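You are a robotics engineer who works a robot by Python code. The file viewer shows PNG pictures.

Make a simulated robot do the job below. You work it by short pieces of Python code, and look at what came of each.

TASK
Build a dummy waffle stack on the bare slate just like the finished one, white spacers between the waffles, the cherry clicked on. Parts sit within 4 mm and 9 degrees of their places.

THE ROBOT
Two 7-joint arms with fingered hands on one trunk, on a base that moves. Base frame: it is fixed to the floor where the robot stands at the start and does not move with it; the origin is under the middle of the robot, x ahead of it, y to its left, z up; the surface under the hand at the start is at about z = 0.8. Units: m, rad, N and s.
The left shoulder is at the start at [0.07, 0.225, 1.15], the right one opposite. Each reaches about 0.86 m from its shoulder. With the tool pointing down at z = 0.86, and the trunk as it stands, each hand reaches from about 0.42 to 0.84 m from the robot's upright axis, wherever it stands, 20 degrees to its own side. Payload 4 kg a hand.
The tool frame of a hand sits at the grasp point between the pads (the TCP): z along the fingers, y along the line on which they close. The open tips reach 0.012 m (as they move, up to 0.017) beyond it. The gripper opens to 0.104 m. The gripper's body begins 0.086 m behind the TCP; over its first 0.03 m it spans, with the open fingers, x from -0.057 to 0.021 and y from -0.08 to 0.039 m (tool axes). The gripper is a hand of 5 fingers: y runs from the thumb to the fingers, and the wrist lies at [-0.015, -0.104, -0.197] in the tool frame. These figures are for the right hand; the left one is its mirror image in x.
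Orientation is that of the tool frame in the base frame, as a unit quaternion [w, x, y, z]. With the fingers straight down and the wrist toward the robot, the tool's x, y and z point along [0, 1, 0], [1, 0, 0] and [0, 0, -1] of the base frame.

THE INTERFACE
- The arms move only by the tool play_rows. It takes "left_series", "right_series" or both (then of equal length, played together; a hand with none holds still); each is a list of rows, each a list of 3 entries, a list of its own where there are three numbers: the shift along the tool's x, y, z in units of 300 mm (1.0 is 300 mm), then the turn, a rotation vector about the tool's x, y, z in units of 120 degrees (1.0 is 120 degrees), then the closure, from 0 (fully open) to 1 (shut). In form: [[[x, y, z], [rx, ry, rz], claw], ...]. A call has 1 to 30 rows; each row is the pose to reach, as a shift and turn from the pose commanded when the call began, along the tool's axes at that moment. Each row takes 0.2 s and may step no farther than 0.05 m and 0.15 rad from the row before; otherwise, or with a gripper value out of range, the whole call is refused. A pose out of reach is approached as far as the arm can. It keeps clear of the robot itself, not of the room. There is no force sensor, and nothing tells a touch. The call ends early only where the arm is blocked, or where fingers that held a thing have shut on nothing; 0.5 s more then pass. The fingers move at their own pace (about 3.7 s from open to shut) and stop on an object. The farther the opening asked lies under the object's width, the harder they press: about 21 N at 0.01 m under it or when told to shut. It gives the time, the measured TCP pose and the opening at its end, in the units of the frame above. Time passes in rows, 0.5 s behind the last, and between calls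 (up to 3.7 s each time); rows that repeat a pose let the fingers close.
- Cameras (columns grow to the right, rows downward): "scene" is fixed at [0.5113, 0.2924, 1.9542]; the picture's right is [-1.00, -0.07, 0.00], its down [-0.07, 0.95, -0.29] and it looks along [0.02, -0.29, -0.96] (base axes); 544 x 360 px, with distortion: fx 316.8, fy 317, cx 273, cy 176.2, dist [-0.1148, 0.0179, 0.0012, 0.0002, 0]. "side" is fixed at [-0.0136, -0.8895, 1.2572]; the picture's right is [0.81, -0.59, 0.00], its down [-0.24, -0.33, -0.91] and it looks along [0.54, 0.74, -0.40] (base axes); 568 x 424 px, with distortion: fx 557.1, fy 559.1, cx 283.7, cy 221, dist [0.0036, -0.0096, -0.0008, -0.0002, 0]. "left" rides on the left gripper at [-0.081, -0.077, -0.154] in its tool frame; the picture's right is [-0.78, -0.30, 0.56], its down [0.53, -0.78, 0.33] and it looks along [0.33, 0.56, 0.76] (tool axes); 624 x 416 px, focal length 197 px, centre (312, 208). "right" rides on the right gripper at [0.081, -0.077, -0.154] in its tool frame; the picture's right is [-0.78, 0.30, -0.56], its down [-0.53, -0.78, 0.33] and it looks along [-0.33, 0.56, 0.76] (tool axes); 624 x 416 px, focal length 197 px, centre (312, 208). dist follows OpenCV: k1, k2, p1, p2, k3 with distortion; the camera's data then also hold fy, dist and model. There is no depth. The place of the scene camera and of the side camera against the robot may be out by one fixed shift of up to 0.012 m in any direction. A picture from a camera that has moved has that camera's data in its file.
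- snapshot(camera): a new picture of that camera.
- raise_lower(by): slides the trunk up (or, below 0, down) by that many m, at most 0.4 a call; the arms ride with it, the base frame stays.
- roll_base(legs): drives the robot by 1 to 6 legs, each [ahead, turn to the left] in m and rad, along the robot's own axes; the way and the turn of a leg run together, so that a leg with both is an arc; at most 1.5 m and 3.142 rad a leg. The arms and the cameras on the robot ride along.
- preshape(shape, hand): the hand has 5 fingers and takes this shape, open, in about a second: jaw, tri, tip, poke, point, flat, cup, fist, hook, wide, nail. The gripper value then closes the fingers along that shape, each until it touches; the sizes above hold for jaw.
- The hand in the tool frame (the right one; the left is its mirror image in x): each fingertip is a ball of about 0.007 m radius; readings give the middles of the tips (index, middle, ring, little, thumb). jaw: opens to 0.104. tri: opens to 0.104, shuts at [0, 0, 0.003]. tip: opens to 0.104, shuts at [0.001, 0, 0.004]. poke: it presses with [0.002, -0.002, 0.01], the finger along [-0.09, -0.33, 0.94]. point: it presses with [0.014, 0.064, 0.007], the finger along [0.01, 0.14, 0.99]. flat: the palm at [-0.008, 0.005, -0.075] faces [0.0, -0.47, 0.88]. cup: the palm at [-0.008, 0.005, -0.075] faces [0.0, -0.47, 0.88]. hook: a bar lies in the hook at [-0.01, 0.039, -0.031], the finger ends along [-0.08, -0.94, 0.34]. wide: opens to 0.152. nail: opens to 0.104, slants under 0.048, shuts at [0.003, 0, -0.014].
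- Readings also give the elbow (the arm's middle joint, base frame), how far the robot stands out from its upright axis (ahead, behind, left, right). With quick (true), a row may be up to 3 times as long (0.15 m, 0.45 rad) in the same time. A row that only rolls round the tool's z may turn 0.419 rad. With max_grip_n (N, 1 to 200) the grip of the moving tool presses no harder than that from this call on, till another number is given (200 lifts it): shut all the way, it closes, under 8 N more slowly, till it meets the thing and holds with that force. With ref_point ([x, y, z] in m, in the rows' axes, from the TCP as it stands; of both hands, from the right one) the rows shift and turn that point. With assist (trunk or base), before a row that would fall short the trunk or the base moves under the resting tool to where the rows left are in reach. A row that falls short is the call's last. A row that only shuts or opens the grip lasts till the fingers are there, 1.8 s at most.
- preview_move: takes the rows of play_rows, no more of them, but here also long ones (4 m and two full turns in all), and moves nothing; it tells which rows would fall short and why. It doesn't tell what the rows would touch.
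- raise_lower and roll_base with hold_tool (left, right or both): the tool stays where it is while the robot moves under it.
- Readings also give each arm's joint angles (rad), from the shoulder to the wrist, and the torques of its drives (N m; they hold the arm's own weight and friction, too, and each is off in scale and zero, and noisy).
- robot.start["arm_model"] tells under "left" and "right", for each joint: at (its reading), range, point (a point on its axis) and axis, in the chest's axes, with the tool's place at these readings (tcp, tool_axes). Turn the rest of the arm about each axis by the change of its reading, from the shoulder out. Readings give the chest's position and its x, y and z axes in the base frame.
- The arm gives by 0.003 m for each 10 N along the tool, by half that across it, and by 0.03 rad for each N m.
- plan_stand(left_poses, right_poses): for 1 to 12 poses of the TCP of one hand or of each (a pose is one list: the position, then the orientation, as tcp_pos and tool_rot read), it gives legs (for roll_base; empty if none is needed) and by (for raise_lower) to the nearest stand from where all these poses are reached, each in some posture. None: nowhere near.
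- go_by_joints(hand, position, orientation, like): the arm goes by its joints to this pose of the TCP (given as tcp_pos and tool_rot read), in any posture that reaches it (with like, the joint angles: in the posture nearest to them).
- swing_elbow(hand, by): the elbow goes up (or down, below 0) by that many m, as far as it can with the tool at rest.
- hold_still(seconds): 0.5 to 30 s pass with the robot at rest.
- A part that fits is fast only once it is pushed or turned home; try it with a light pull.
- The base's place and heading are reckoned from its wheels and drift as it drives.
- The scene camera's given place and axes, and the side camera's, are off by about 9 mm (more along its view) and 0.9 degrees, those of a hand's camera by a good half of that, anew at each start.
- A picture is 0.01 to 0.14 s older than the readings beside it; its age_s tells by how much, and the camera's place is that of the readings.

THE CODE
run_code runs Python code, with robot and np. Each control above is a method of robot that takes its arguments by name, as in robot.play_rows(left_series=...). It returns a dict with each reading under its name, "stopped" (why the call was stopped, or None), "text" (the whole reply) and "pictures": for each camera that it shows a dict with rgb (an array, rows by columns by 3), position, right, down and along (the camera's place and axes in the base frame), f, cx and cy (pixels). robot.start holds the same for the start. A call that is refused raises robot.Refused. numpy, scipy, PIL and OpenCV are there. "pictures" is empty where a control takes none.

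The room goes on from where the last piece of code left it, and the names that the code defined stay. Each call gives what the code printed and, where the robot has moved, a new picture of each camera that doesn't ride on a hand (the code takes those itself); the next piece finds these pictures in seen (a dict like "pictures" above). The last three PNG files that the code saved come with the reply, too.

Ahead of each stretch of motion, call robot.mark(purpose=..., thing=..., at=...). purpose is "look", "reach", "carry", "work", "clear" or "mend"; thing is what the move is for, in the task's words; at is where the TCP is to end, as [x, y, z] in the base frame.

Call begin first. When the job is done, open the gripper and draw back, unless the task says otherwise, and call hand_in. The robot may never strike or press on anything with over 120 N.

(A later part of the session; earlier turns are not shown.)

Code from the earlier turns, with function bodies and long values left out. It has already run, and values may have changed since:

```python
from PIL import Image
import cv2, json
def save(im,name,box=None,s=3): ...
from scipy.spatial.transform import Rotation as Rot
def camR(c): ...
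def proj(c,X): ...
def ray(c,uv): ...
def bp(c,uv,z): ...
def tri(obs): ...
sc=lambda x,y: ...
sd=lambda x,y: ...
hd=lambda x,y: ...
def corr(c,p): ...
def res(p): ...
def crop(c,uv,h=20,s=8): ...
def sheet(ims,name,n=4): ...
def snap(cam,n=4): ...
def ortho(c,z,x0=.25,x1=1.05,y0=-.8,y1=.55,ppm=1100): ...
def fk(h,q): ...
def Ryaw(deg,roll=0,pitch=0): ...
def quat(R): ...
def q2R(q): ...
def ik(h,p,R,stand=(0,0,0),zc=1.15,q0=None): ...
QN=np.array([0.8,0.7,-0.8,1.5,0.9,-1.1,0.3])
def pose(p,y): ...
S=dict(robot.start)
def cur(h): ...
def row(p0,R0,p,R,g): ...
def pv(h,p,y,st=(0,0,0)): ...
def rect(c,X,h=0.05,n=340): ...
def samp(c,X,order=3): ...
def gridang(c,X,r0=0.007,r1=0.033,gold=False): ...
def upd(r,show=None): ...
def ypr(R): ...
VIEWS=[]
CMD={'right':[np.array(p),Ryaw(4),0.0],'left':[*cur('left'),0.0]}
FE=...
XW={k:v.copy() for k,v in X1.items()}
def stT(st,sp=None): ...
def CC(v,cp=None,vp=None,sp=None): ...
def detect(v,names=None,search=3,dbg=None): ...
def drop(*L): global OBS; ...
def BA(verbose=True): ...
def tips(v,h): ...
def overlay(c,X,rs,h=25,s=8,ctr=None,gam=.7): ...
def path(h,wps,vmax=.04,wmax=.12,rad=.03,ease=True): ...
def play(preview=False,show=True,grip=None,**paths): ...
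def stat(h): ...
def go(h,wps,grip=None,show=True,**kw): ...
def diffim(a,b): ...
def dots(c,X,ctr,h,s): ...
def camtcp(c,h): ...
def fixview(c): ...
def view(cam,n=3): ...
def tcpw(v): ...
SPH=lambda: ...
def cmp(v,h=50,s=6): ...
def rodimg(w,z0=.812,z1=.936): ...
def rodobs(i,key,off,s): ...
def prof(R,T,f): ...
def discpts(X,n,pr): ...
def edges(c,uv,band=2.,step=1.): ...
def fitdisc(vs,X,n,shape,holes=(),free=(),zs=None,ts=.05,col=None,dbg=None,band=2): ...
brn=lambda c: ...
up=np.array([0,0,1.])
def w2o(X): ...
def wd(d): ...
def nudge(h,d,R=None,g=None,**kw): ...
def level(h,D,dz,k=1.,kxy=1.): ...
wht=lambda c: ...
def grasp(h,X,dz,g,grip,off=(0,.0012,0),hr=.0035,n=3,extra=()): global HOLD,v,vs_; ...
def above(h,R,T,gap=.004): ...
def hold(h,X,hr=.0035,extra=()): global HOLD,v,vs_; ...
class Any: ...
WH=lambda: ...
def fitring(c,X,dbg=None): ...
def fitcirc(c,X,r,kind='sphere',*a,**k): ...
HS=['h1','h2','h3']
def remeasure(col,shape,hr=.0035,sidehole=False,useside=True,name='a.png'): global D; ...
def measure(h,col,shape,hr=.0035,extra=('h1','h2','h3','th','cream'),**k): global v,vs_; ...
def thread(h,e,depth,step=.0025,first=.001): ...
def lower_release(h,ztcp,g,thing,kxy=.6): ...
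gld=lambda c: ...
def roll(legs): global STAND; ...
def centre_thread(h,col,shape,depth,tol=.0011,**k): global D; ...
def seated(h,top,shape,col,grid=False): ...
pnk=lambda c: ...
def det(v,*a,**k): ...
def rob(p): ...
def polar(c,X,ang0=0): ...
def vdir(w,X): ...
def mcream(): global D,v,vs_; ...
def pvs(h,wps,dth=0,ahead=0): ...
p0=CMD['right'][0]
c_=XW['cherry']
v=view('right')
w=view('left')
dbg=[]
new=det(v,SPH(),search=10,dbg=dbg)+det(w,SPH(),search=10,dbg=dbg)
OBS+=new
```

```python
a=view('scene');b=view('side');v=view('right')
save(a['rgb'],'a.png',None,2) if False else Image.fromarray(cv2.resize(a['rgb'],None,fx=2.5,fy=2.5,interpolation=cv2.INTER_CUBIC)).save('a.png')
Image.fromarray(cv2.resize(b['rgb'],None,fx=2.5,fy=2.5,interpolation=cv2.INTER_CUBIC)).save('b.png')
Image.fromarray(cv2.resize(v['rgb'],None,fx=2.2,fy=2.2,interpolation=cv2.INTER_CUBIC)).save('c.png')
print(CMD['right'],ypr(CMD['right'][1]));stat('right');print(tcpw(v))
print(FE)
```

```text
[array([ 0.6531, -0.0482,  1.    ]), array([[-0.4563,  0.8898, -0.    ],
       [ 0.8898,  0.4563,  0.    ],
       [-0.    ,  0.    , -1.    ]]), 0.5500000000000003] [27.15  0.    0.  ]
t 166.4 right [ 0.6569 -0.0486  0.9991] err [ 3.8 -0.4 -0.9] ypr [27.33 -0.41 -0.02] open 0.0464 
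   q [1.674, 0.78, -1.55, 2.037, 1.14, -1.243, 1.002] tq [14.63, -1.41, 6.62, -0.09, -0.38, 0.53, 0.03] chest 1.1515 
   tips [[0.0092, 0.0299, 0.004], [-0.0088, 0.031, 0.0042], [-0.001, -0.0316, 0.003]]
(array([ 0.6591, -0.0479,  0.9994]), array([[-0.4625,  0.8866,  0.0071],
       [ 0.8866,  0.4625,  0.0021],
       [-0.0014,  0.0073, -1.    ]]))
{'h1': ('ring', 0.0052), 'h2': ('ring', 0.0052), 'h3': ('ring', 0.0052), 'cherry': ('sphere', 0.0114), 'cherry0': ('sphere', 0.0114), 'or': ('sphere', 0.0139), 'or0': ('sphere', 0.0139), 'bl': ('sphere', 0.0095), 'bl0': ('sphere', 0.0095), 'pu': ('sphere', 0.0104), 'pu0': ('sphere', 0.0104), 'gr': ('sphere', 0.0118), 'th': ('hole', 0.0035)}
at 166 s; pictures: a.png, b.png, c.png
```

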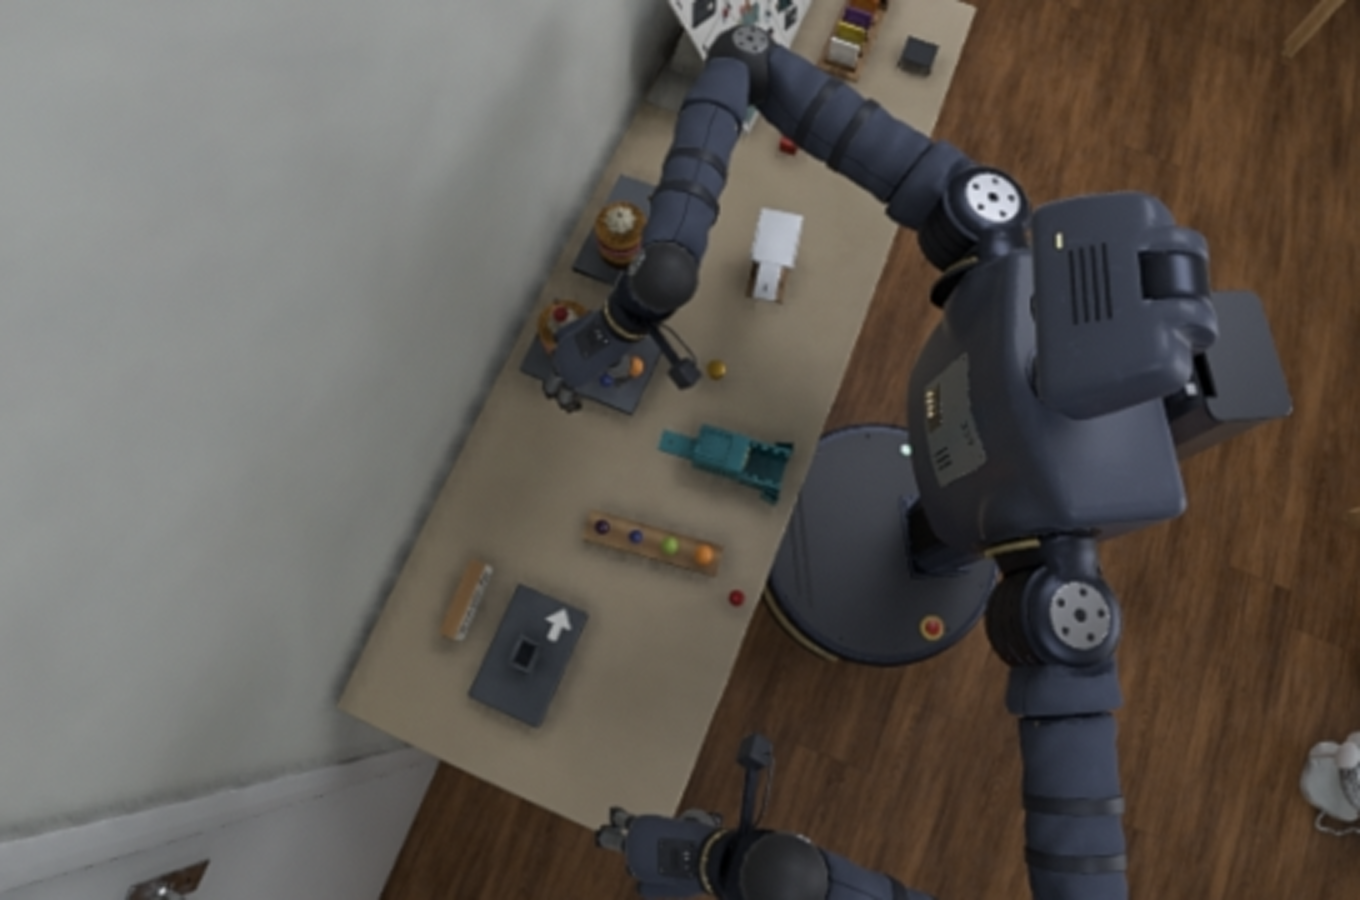

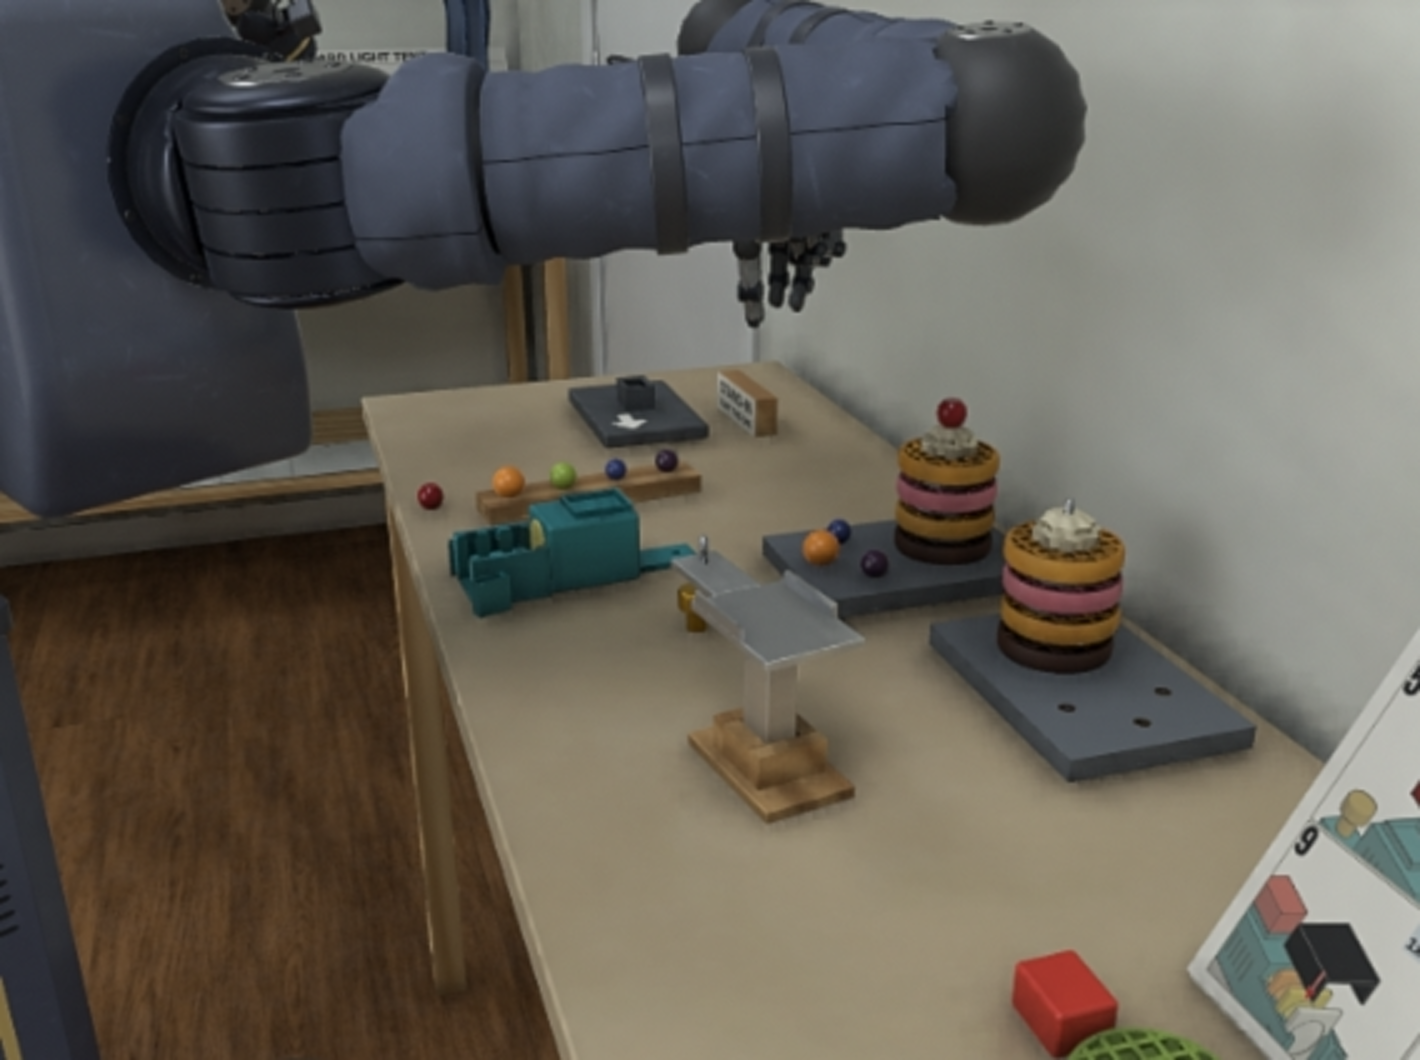

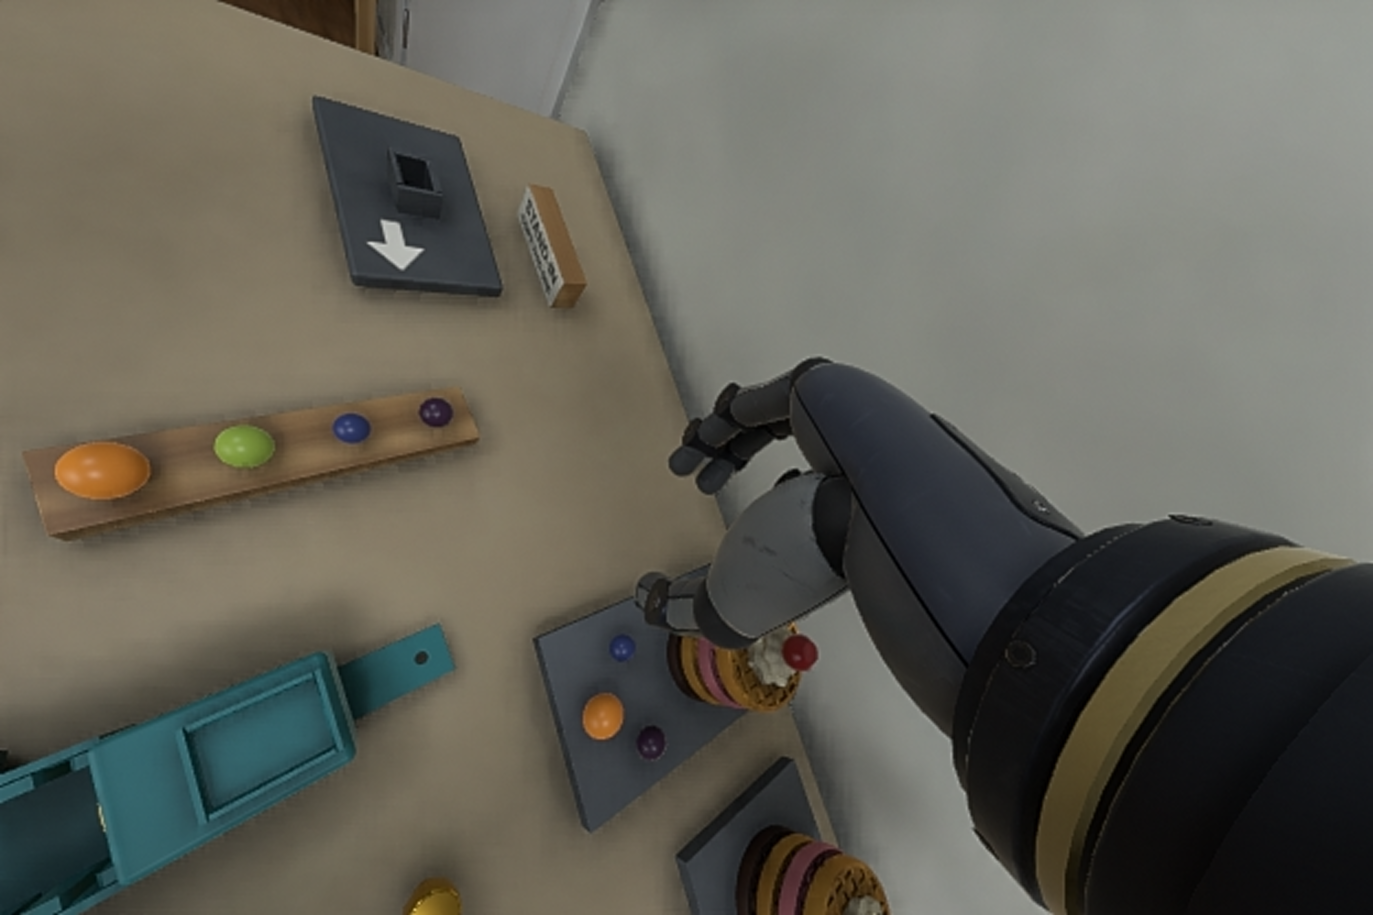

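```python
Rc=Ryaw(50);Xc=XW['cherry'].copy()
tg=w2o(Xc+[0,0,.03])-Rc@np.array([0,.001,0])-np.array([.0028,.0012,0])
robot.mark(purpose='reach',thing='cherry',at=(w2o(Xc)+[0,0,.0035]).tolist())
go('right',[(tg+[.01,-.015,.09],Ryaw(48),.58),(tg,Rc,.6)],rad=.05)
v=view('right');dbg=[];O=det(v,SPH(),dbg=dbg);print([o['k'] for o in O]);OBS+=O;BA(['cherry'])
c=CC(v);p,R=tcpw(v);print(p,ypr(R),R.T@(XW['cherry']-p))
sheet(dbg,'a.png',4);sheet([overlay(c,[XW['cherry']],[.0114],30,10),crop(c,(312,240),100,3)],'b.png',2)
```

```text
["right joints allow a turn about the tool's z of: [1.396, -0.873]"]
t 169.1 right [0.4565 0.1764 0.8391] err [ 4.9 -1.  -2.7] ypr [50.01 -0.09 -0.58] open 0.0416 
   q [1.398, 0.052, -1.817, 1.993, 0.654, -1.26, 1.405] tq [13.93, -2.36, 6.09, 1.74, -0.57, 0.23, 0.09] chest 1.1513 
   tips [[0.0089, 0.0271, 0.0041], [-0.0086, 0.028, 0.0035], [-0.0006, -0.0291, 0.0031]]
['cherry']
scene [-3.4 -1.6 15.7 -8.1 -7.4  1.3] [4.4 3.2 1.4 2.6 3.8 1.3]
side [  1.1   7.9 -14.    9.3  -1.7  -0.5] [0.9 1.  0.8 1.  0.8 0.9]
left [ 3.   0.4  6.6  9.4 -5.  -7.4] [0.4 0.4 0.5 0.9 1.  0.7]
right [  3.3   5.   -4.3  -4.8  -0.8 -10. ] [0.3 0.2 0.4 0.5 0.6 0.4]
vp 141 [-0.2  0.2 -0.2 -0.3 -0.3  0.4] n 6
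vp 146 [ 0.  -0.2 -0.4 -0.5 -0.2  0.2] n 7
vp 147 [ 0.1  0.   0.  -0.1 -0.2  0.3] n 2
vp 151 [-0.1  0.1 -0.1  0.   0.   0. ] n 1
stands {0: array([0., 0., 0.]), 1: array([ 0.0027,  0.    , -0.0102]), 2: array([ 0.0021, -0.0011,  0.0029])}
outl []
cherry [0.4568 0.1791 0.8119] [0.3 0.3 0.6]
[0.4583 0.1768 0.8389] [50.25 -0.17 -0.49] [0.0029 0.0007 0.027 ]
at 169 s; pictures: scene, side, a.png, b.png
```

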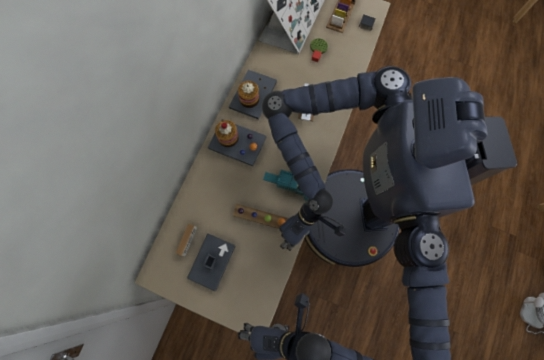

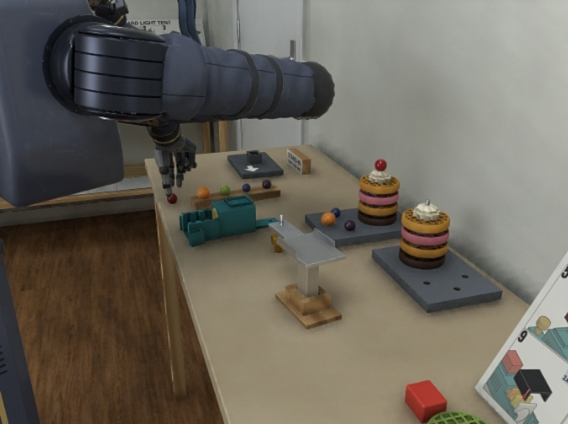

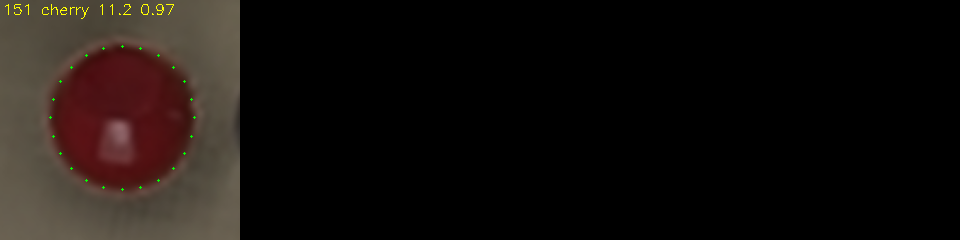

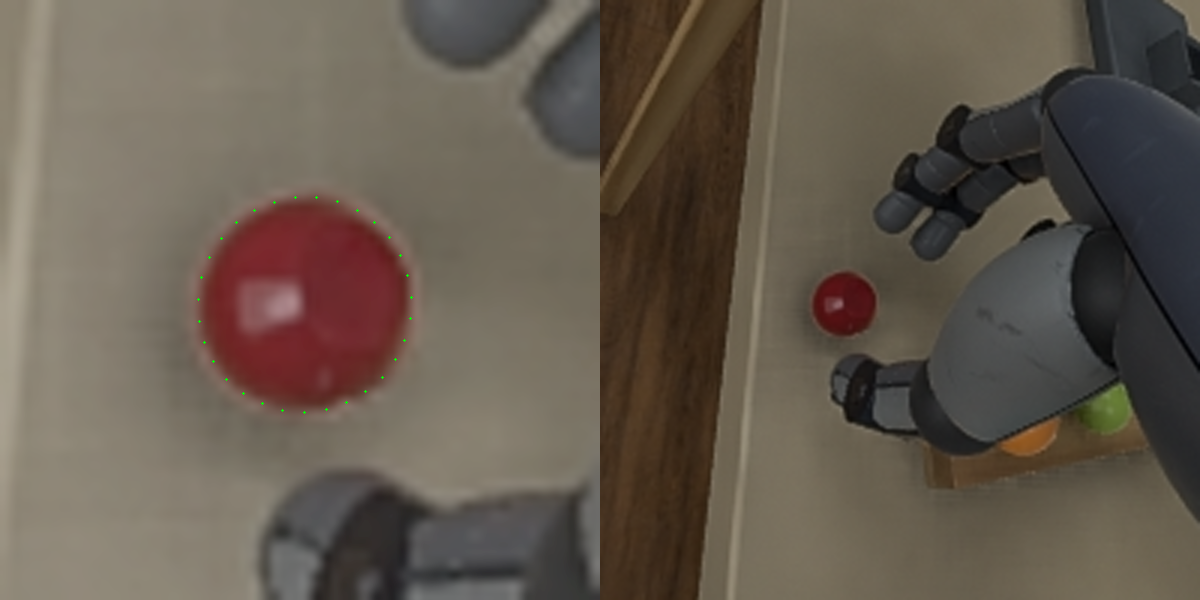

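```python
p,R=tcpw(v);Xc=XW['cherry'].copy();pg=Xc-R@np.array([0,.0006,0]);pg[2]=Xc[2]+.003
p0,R0,g0=CMD['right'];d=wd(pg-p);print(d)
play(right=[(p0+d*[.8,.8,.5],R0,.65),(p0+d*[1,1,.85],R0,.7),(p0+d,R0,.74)],grip=5)
v=view('right');c=CC(v);p,R=tcpw(v);f=fitcirc(c,Xc,.0114,'sphere',3);print(p,ypr(R),R.T@(Xc-p),R.T@(f['X']-p),f['r'],f['inl'])
w=view('side')
sheet([overlay(c,[XW['cherry']],[.0114],30,10),overlay(CC(w),[Xc],[.0114],30,10)],'b.png',2)
```

```text
[-0.0019  0.0018 -0.024 ]
["right joints allow a turn about the tool's z of: [1.396, -0.873]"]
t 170.2 right [0.4538 0.1798 0.8157] err [ 4.1  0.6 -2.1] ypr [50.02 -0.2  -0.54] open 0.0286 
   q [1.349, 0.038, -1.852, 1.958, 0.597, -1.244, 1.415] tq [14.17, -2.82, 6.04, 2.29, -0.49, 0.12, 0.06] chest 1.1513 
   tips [[0.0085, 0.0213, 0.0043], [-0.0088, 0.0212, 0.0042], [0.0015, -0.0208, 0.0028]]
[0.4543 0.1796 0.8161] [50.16 -0.21 -0.49] [-0.0022  0.0012  0.0042] [-0.002   0.0006  0.0046] 0.011279351172695115 0.9305555555555556
at 170 s; pictures: scene, side, b.png
```

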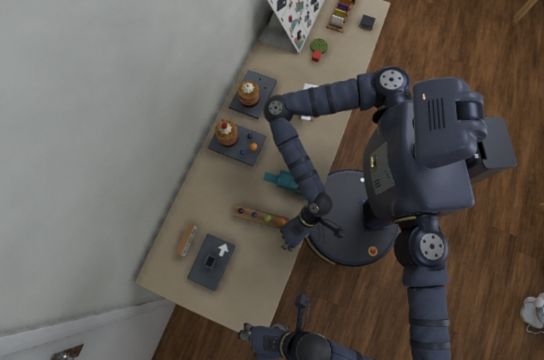

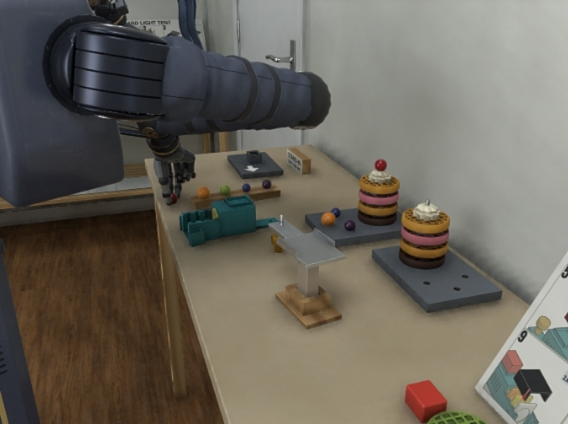

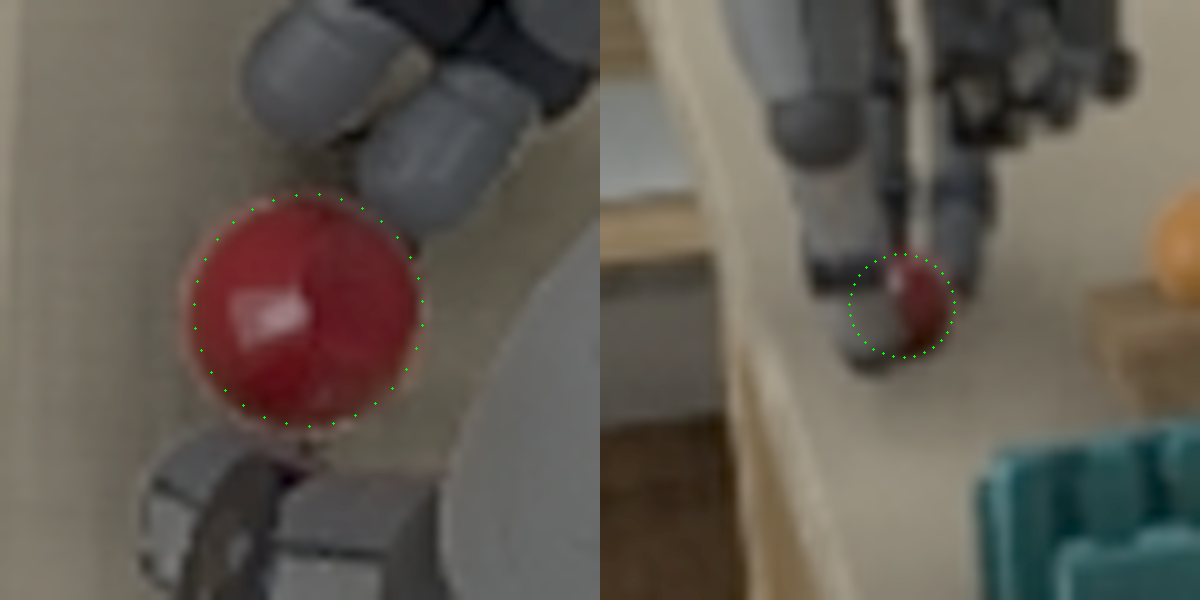

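```python
nudge('right',R@np.array([-.0018,0,.0013]),g=.77)
v=view('right');c=CC(v);p,R=tcpw(v);f=fitcirc(c,Xc,.0114,'sphere',3);print(p,ypr(R),R.T@(Xc-p),R.T@(f['X']-p),f['r'],f['inl'])
v_pre=v
sheet([overlay(c,[XW['cherry']],[.0114],30,10)],'b.png',1)
```

```text
["right joints allow a turn about the tool's z of: [1.396, -0.873]"]
t 170.9 right [0.4538 0.1804 0.8151] err [ 2.7  2.4 -1.4] ypr [50.01 -0.09 -0.58] open 0.023 
   q [1.347, 0.042, -1.854, 1.958, 0.595, -1.239, 1.414] tq [14.53, -2.29, 6.03, 2.04, -0.5, 0.17, 0.07] chest 1.1513 
   tips [[0.0087, 0.0188, 0.004], [-0.0087, 0.0191, 0.0045], [0.0007, -0.0184, 0.0021]]
[0.4556 0.1803 0.815 ] [50.16 -0.14 -0.5 ] [-0.0016 -0.0002  0.0032] [-0.0005  0.0009  0.0031] 0.011315446632837803 0.7222222222222222
at 171 s; pictures: scene, side, b.png
```

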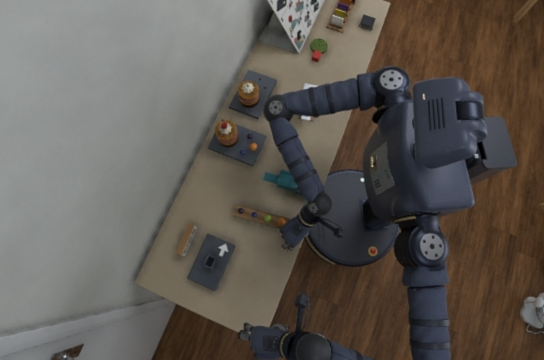

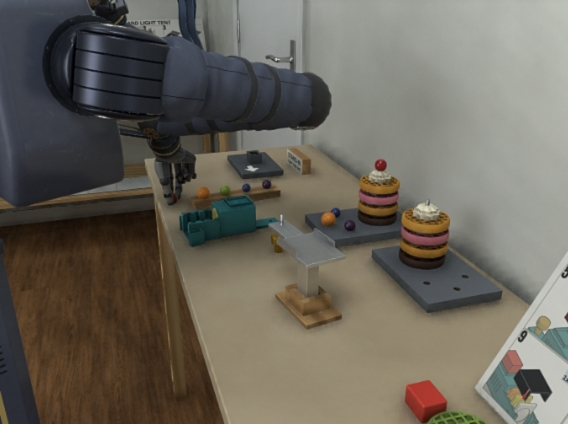

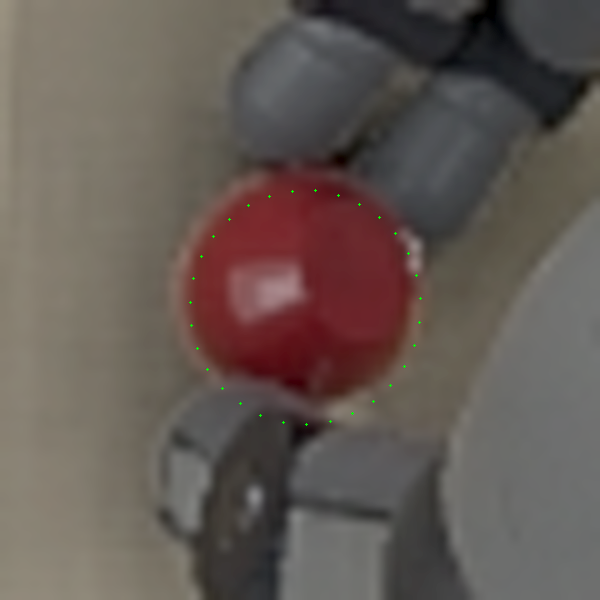

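```python
FE.pop('cherry')
play(right=[(CMD['right'][0],CMD['right'][1],.9)],grip=7)
v=view('right');c=CC(v);p,R=tcpw(v);f=fitcirc(c,Xc,.0114,'sphere',3);print(p,ypr(R),R.T@(Xc-p),R.T@(f['X']-p),f['r'],f['inl'])
def enh(w,uv,h=20,s=15,g=.6):
    im=crop(w,uv,h,s);return (255*(im/255.)**g).astype(np.uint8)
HOLD=dict(c=R.T@(f['X']-p),n=R.T@up,v=v,uv=f['uv'])
sheet([enh(v_pre,f['uv']),enh(v,f['uv'])],'b.png',2)
```

```text
["right joints allow a turn about the tool's z of: [1.396, -0.873]"]
t 172.0 right [0.4539 0.1804 0.8153] err [ 2.8  2.4 -1.2] ypr [50.02 -0.2  -0.54] open 0.018 
   q [1.347, 0.042, -1.854, 1.958, 0.595, -1.241, 1.414] tq [13.65, -2.65, 5.91, 2.02, -0.48, 0.16, 0.06] chest 1.1513 
   tips [[0.0078, 0.0161, 0.0047], [-0.0081, 0.0162, 0.0043], [-0.0002, -0.0142, 0.0021]]
[0.4557 0.1802 0.8152] [50.15 -0.2  -0.48] [-0.0015 -0.0002  0.0034] [-0.0001  0.0013  0.0033] 0.011294274703229077 0.7222222222222222
at 172 s; pictures: scene, side, b.png
```

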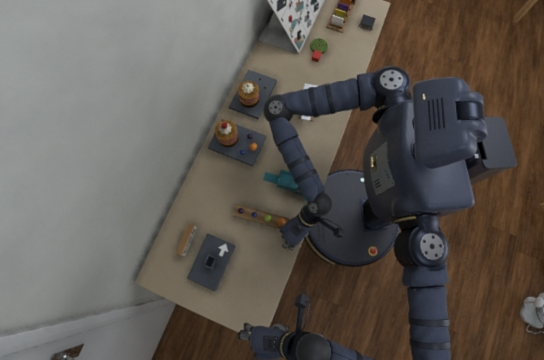

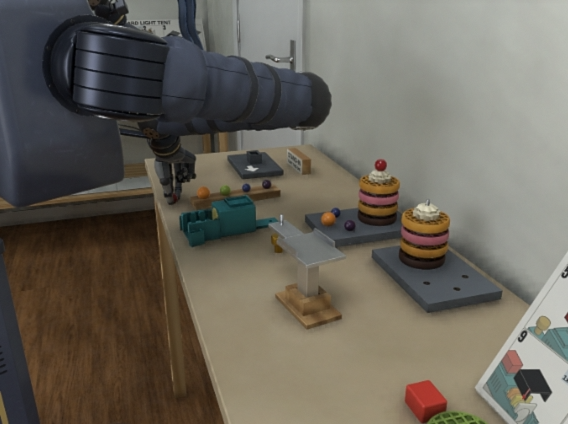

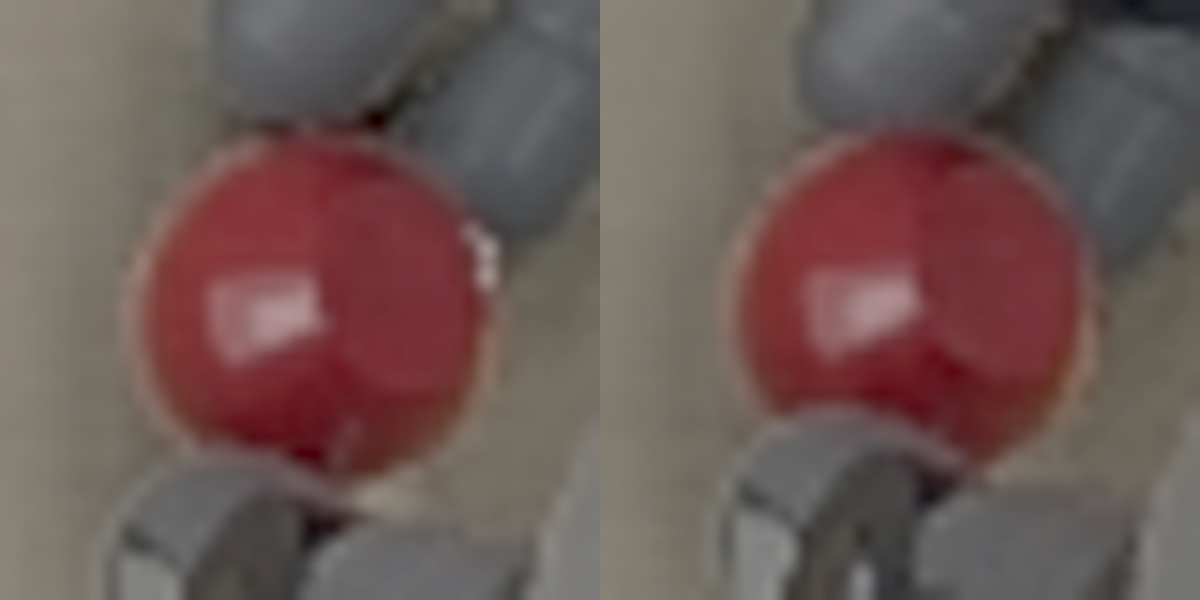

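```python
v=view('right',12)
def sphmap(w,X,r=.0114,ext=.011,N=300,up_=up):
    """image of the sphere's surface seen from straight above"""
    c=CC(w);g=np.linspace(-ext,ext,N);a,b=np.meshgrid(g,g);R=tcpw(w)[1]
    z=np.sqrt(np.maximum(r*r-a*a-b*b,0));P=X+a.reshape(-1,1)*R[:,0]+b.reshape(-1,1)*R[:,1]-z.reshape(-1,1)*R[:,2]
    im=samp(c,P).reshape(N,N,3);vis=((c['position']-P)*(P-X)).sum(1).reshape(N,N)>0
    im[~vis|(a*a+b*b>r*r)]=0;return im
def stretch(im):
    m=im.sum(-1)>0;o=np.zeros_like(im)
    for k in range(3):
        lo,hi=np.percentile(im[...,k][m],[3,85]);o[...,k]=(im[...,k]-lo)/(hi-lo)*255
    o=np.clip(o,0,255).astype(np.uint8);N=len(o);cv2.drawMarker(o,(N//2,N//2),(0,255,0),0,10);return o
ims=[]
for w in (VIEWS[151],VIEWS[152],v_pre,v):
    f=fitcirc(CC(w),Xc,.0114,'sphere',3,fixr=True);ims.append(stretch(sphmap(w,f['X'])))
sheet(ims,'a.png',4)
```

```text
at 172 s; pictures: a.png
```

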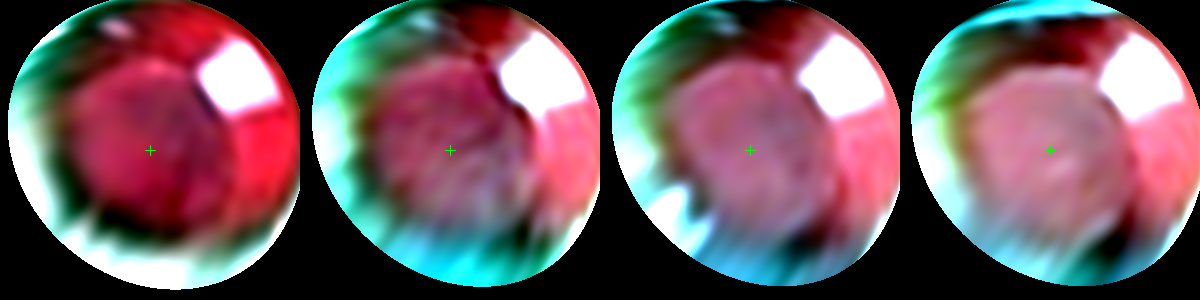

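```python
c=CC(v);p,R=tcpw(v);f=fitcirc(c,Xc,.0114,'sphere',3,fixr=True)
HOLD=dict(c=R.T@(f['X']-p),n=R.T@up,v=v,uv=f['uv']);print(HOLD['c'],HOLD['n'])
nt=np.array([-.01,.04,-1.]);nt/=np.linalg.norm(nt)
for pit in (-2,2): print(pit,Ryaw(0,0,pit)@nt)
best=min((-2,2),key=lambda q:np.linalg.norm((Ryaw(0,0,q)@nt)[:2]))
Rp=Ryaw(0,0,best)
tg=above('right',Rp,.0105,.008)-np.array([.003,0,0])
robot.mark(purpose='carry',thing='cherry',at=(w2o(XW['rodtop'])+[0,0,.006]).tolist())
p0=CMD['right'][0]
go('right',[(p0+[0,0,.06],None,None),((.53,0,.985),Ryaw(35),None),(tg+[-.004,.01,.045],Rp,None),(tg,Rp,None)],rad=.04)
v=view('right',6);w=view('side',6);dbg=[];O=det(v,SPH()+HS,dbg=dbg);print([o['k'] for o in O]);OBS+=O;BA(False)
c=CC(v);p,R=tcpw(v);X=p+R@HOLD['c'];f=fitcirc(c,X,.0114,'sphere',3,fixr=True);print(R.T@(f['X']-p),f['X']-XW['rodtop'],S['right_elbow'] if 'right_elbow' in S else list(S))
sheet(dbg,'a.png',4);sheet([overlay(c,[X,XW['rodtop']],[.0114,.003],30,10),overlay(CC(w),[X,XW['rodtop']],[.0114,.003],30,10)],'b.png',2)
sheet([ims[-1],stretch(sphmap(v,f['X']))],'c.png',2)
```

```text
[-0.0001  0.0014  0.0033] [-0.0084  0.0036 -1.    ]
-2 [ 0.0051 -0.01    0.9999]
2 [ 0.0748 -0.01    0.9971]
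["right joints allow a turn about the tool's z of: [2.269, -3.491]"]
t 176.5 right [ 0.6635 -0.354   0.9485] err [ 4.1  1.  -1.3] ypr [-0.08 -2.35 -0.24] open 0.0174 
   q [1.518, 1.532, -1.552, 2.084, 1.061, -1.038, 0.836] tq [7.78, -0.46, 6.34, 0.43, -0.37, 0.63, 0.04] chest 1.1518 
   tips [[0.0078, 0.0161, 0.0047], [-0.0081, 0.0162, 0.0043], [-0.0002, -0.0142, 0.0021]]
['cherry0', 'or0', 'bl0', 'pu0', 'h1', 'h2']
[-0.      0.0013  0.0033] [0.0014 0.001  0.0173] [0.2991, -0.5514, 1.1495]
at 176 s; pictures: scene, side, a.png, b.png, c.png
```

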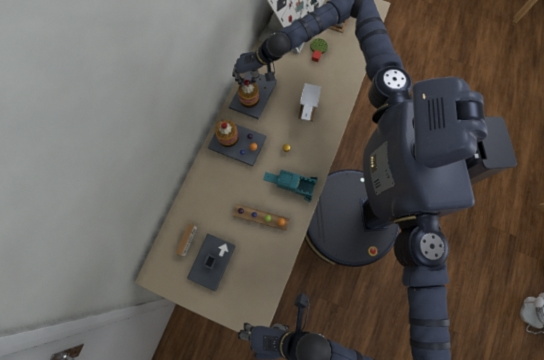

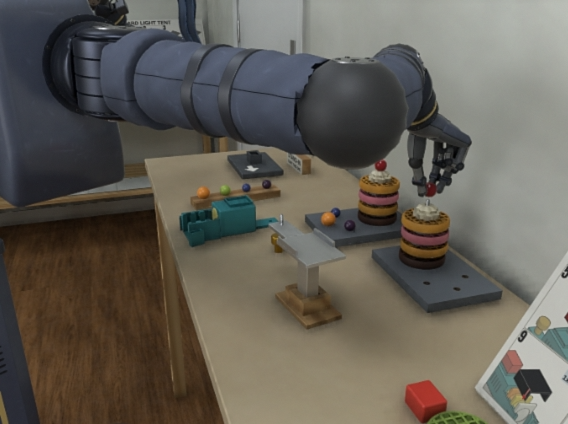

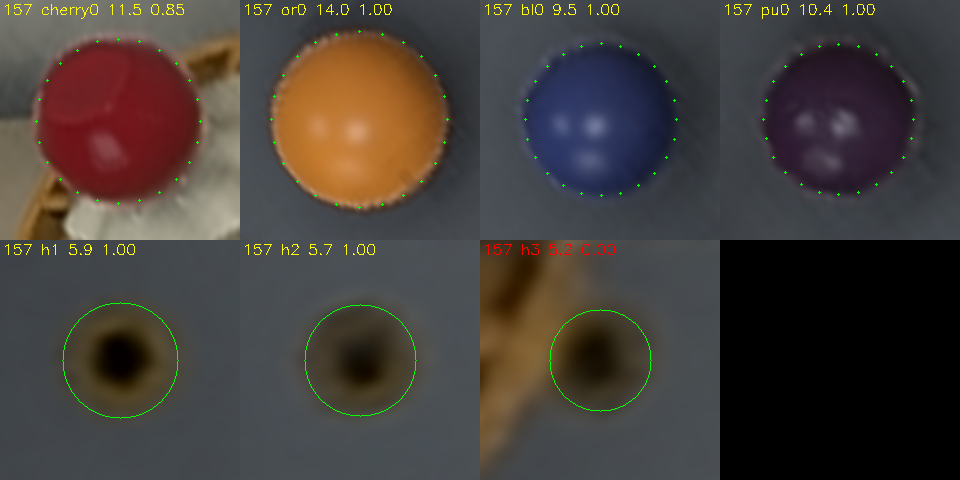

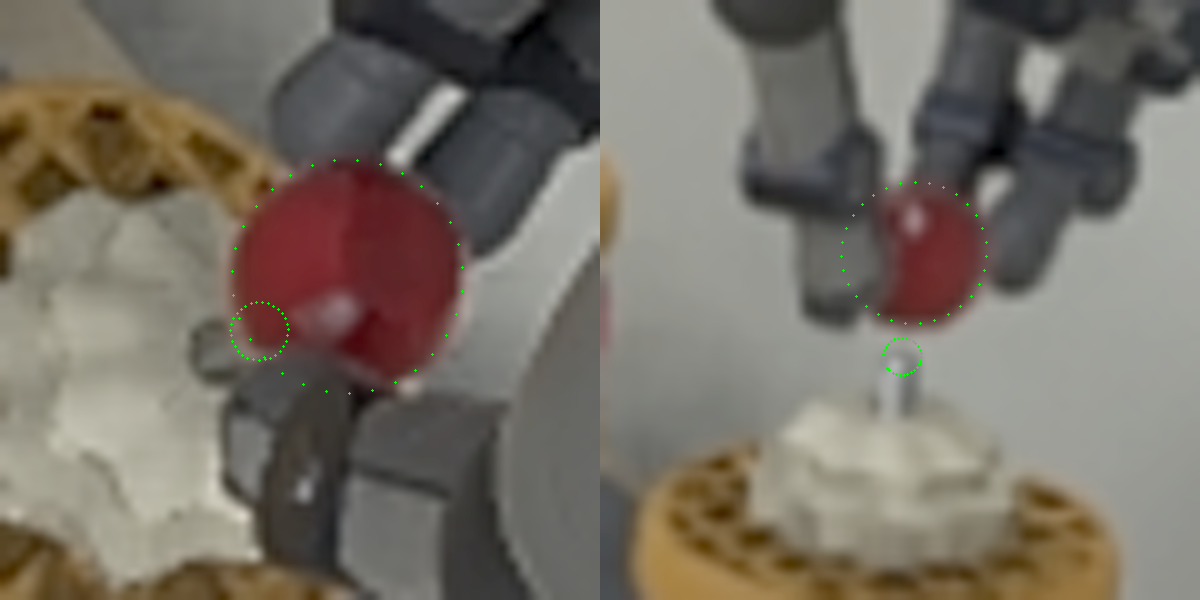

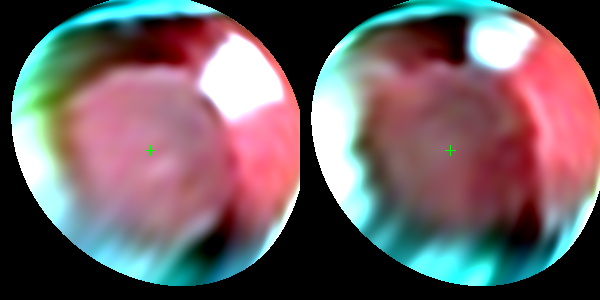

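```python
w=view('side',16);cs=CC(w);rt=XW['rodtop'].copy()
dv=rt-cs['position'];dv[2]=0;dv/=np.linalg.norm(dv);lat=np.array([dv[1],-dv[0],0]);print(dv,lat)
def vplane(c,X0,lat,wid=.025,z0=-.02,z1=.035,s=1e-4):
    a,b=np.meshgrid(np.arange(-wid,wid+1e-9,s),np.arange(z1,z0-1e-9,-s))
    return samp(c,X0+a.reshape(-1,1)*lat+b.reshape(-1,1)*up).reshape(*a.shape,3),a[0],b[:,0]
def vshow(c,X0,lat=None,**k):
    if lat is None:
        d=X0-c['position'];d[2]=0;d/=np.linalg.norm(d);lat=np.array([d[1],-d[0],0])
    im,a,b=vplane(c,X0,lat,**k);im=(255*(np.clip(im,0,255)/255)**.7).astype(np.uint8)
    im[::8,np.argmin(abs(a))]=(0,255,0);im[np.argmin(abs(b)),::8]=(0,255,0)
    for q in (-.003,.003): im[::8,np.argmin(abs(a-q))]=(255,255,0)
    return im
dbg=[]
fs=fitcirc(cs,f['X'],.0114,'sphere',2,fixr=True,dbg=dbg,amask=lambda d:(d@lat)>-.4)
print(fs,(fs['X']-rt)@lat,(f['X']-rt)@lat)
wl=view('left',10)
sheet([vshow(cs,rt),vshow(CC(v),rt),vshow(CC(wl),rt)],'a.png',3);sheet(dbg,'b.png',1)
im,a,b=vplane(cs,rt,lat,wid=.008,z0=-.005,z1=-.002,s=5e-4);print(np.c_[a*1e3,im.mean((0,2))].round(1))
```

```text
[0.7824 0.6228 0.    ] [ 0.6228 -0.7824  0.    ]
{'X': array([ 0.6682, -0.3538,  0.9443]), 'uv': array([428.8945, 189.4711]), 'r': np.float64(0.011400717259193532), 'inl': np.float64(0.5217391304347826), 'ang': np.float64(0.012186573104778067), 'g': 17.05694743824944, 'px': np.float64(0.001591646469791996)} 0.00017096130846262504 3.8045375829859285e-05
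[[ -8.  121.4]
 [ -7.5 122.1]
 [ -7.  122.7]
 [ -6.5 123.3]
 [ -6.  123.5]
 [ -5.5 123.3]
 [ -5.  122.5]
 [ -4.5 121.4]
 [ -4.  120.9]
 [ -3.5 121.9]
 [ -3.  125.3]
 [ -2.5 131.2]
 [ -2.  138.5]
 [ -1.5 144. ]
 [ -1.  143.9]
 [ -0.5 135.3]
 [  0.  120.5]
 [  0.5 104.3]
 [  1.   91.5]
 [  1.5  84.9]
 [  2.   85. ]
 [  2.5  91.7]
 [  3.  103.9]
 [  3.5 117.4]
 [  4.  128. ]
 [  4.5 133. ]
 [  5.  133.7]
 [  5.5 132.5]
 [  6.  131.5]
 [  6.5 131.3]
 [  7.  131.4]
 [  7.5 131.6]
 [  8.  131.7]]
at 176 s; pictures: a.png, b.png
```

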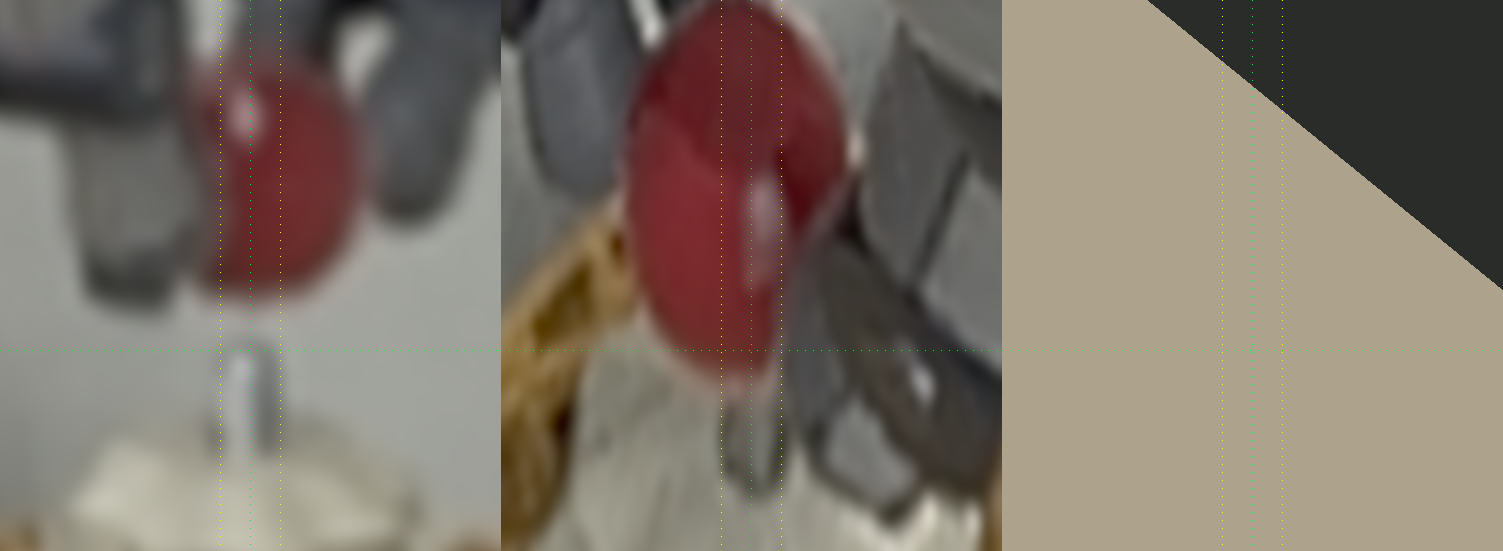

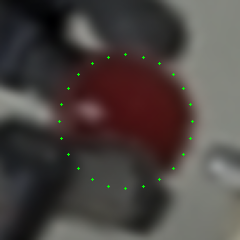

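```python
def chk(T,r,name='a.png',amask=None,z0=-.02,z1=.035,marks=None):
    global v,w,f,fs,p,R
    v=view('right',6);w=view('side',10);OBS.extend(det(v,marks or [k for k in FE if k!='th']));BA(False)
    c=CC(v);p,R=tcpw(v);X=p+R@HOLD['c'];f=fitcirc(c,X,r,'sphere',3,fixr=True)
    cs=CC(w);d=T-cs['position'];d[2]=0;d/=np.linalg.norm(d);lat=np.array([d[1],-d[0],0])
    fs=fitcirc(cs,f['X'],r,'sphere',2,fixr=True,amask=lambda d:(d@lat)>-.4)
    print('in hand',(R.T@(f['X']-p)*1e3).round(1),'inl',round(f['inl'],2),'rel',((f['X']-T)*1e3).round(1),'side lat',round((fs['X']-T)@lat*1e3,2),'(hand',round((f['X']-T)@lat*1e3,2),') side z',round((fs['X']-T)[2]*1e3,1),'abs z',f['X'][2].round(4))
    sheet([vshow(cs,T,z0=z0,z1=z1),vshow(c,T,z0=z0,z1=z1)],name,2);return f['X']-T
nudge('right',[-.0012,-.0008,-.0042],vmax=.003)
e=chk(rt,.0114)
```

```text
["right joints allow a turn about the tool's z of: [2.269, -3.491]"]
t 177.5 right [ 0.6635 -0.3548  0.9434] err [ 5.3  1.  -2.2] ypr [ 0.   -2.35 -0.24] open 0.0174 
   q [1.51, 1.538, -1.557, 2.086, 1.052, -1.025, 0.838] tq [8.01, -0.24, 6.45, 0.42, -0.28, 0.5, 0.06] chest 1.1518 
   tips [[0.0078, 0.0161, 0.0047], [-0.0081, 0.0162, 0.0043], [-0.0002, -0.0142, 0.0021]]
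in hand [0.1 1.5 3.3] inl 0.62 rel [ 0.4 -0.6 13. ] side lat 0.71 (hand 0.73 ) side z 11.8 abs z 0.941
at 177 s; pictures: scene, side, a.png
```

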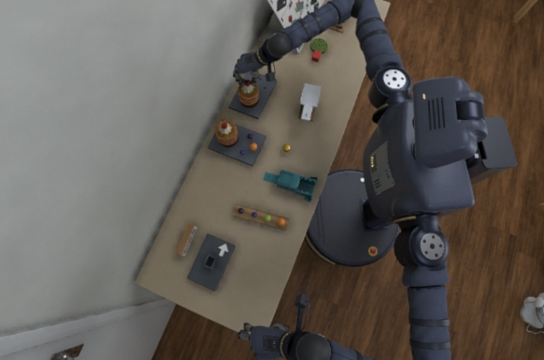

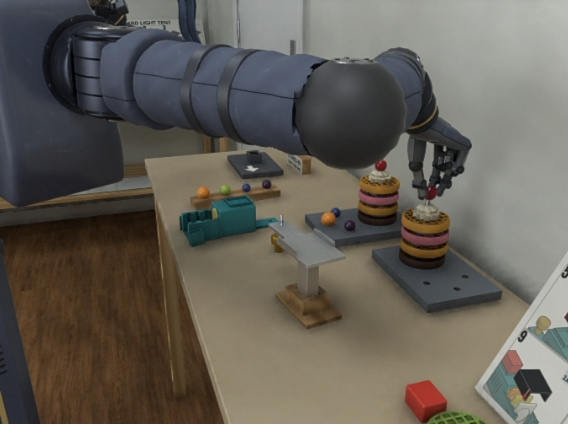

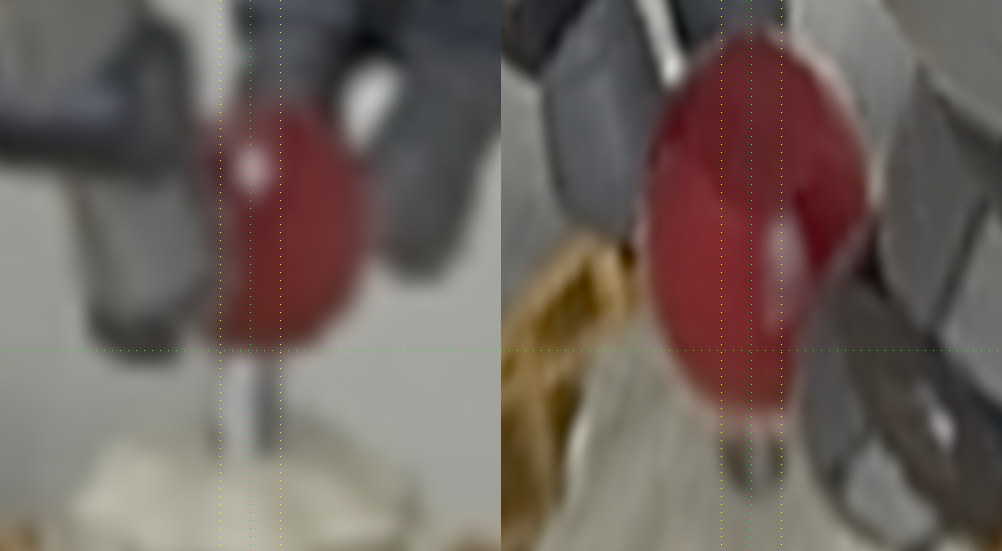

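```python
robot.mark(purpose='work',thing='cherry',at=(w2o(rt)+[-.001,0,.0055]).tolist())
thread('right',e*.7,.007,step=.002,first=.001)
e=chk(rt,.0114)
sheet([stretch(sphmap(VIEWS[157],tcpw(VIEWS[157])[0]+tcpw(VIEWS[157])[1]@HOLD['c'])),stretch(sphmap(v,f['X']))],'c.png',2)
```

```text
["right joints allow a turn about the tool's z of: [2.269, -3.491]"]
t 178.7 right [ 0.6627 -0.3551  0.9379] err [ 4.7  0.3 -0.7] ypr [-0.08 -2.35 -0.24] open 0.0174 
   q [1.496, 1.534, -1.566, 2.084, 1.035, -1.011, 0.852] tq [7.85, -0.58, 6.36, 0.34, -0.33, 0.63, 0.05] chest 1.1518 
   tips [[0.0078, 0.0161, 0.0047], [-0.0081, 0.0162, 0.0043], [-0.0002, -0.0142, 0.0021]]
in hand [0.  1.4 3.3] inl 0.68 rel [0.4 0.2 6.4] side lat -0.02 (hand 0.1 ) side z 5.9 abs z 0.9344
at 179 s; pictures: scene, side, a.png, c.png
```

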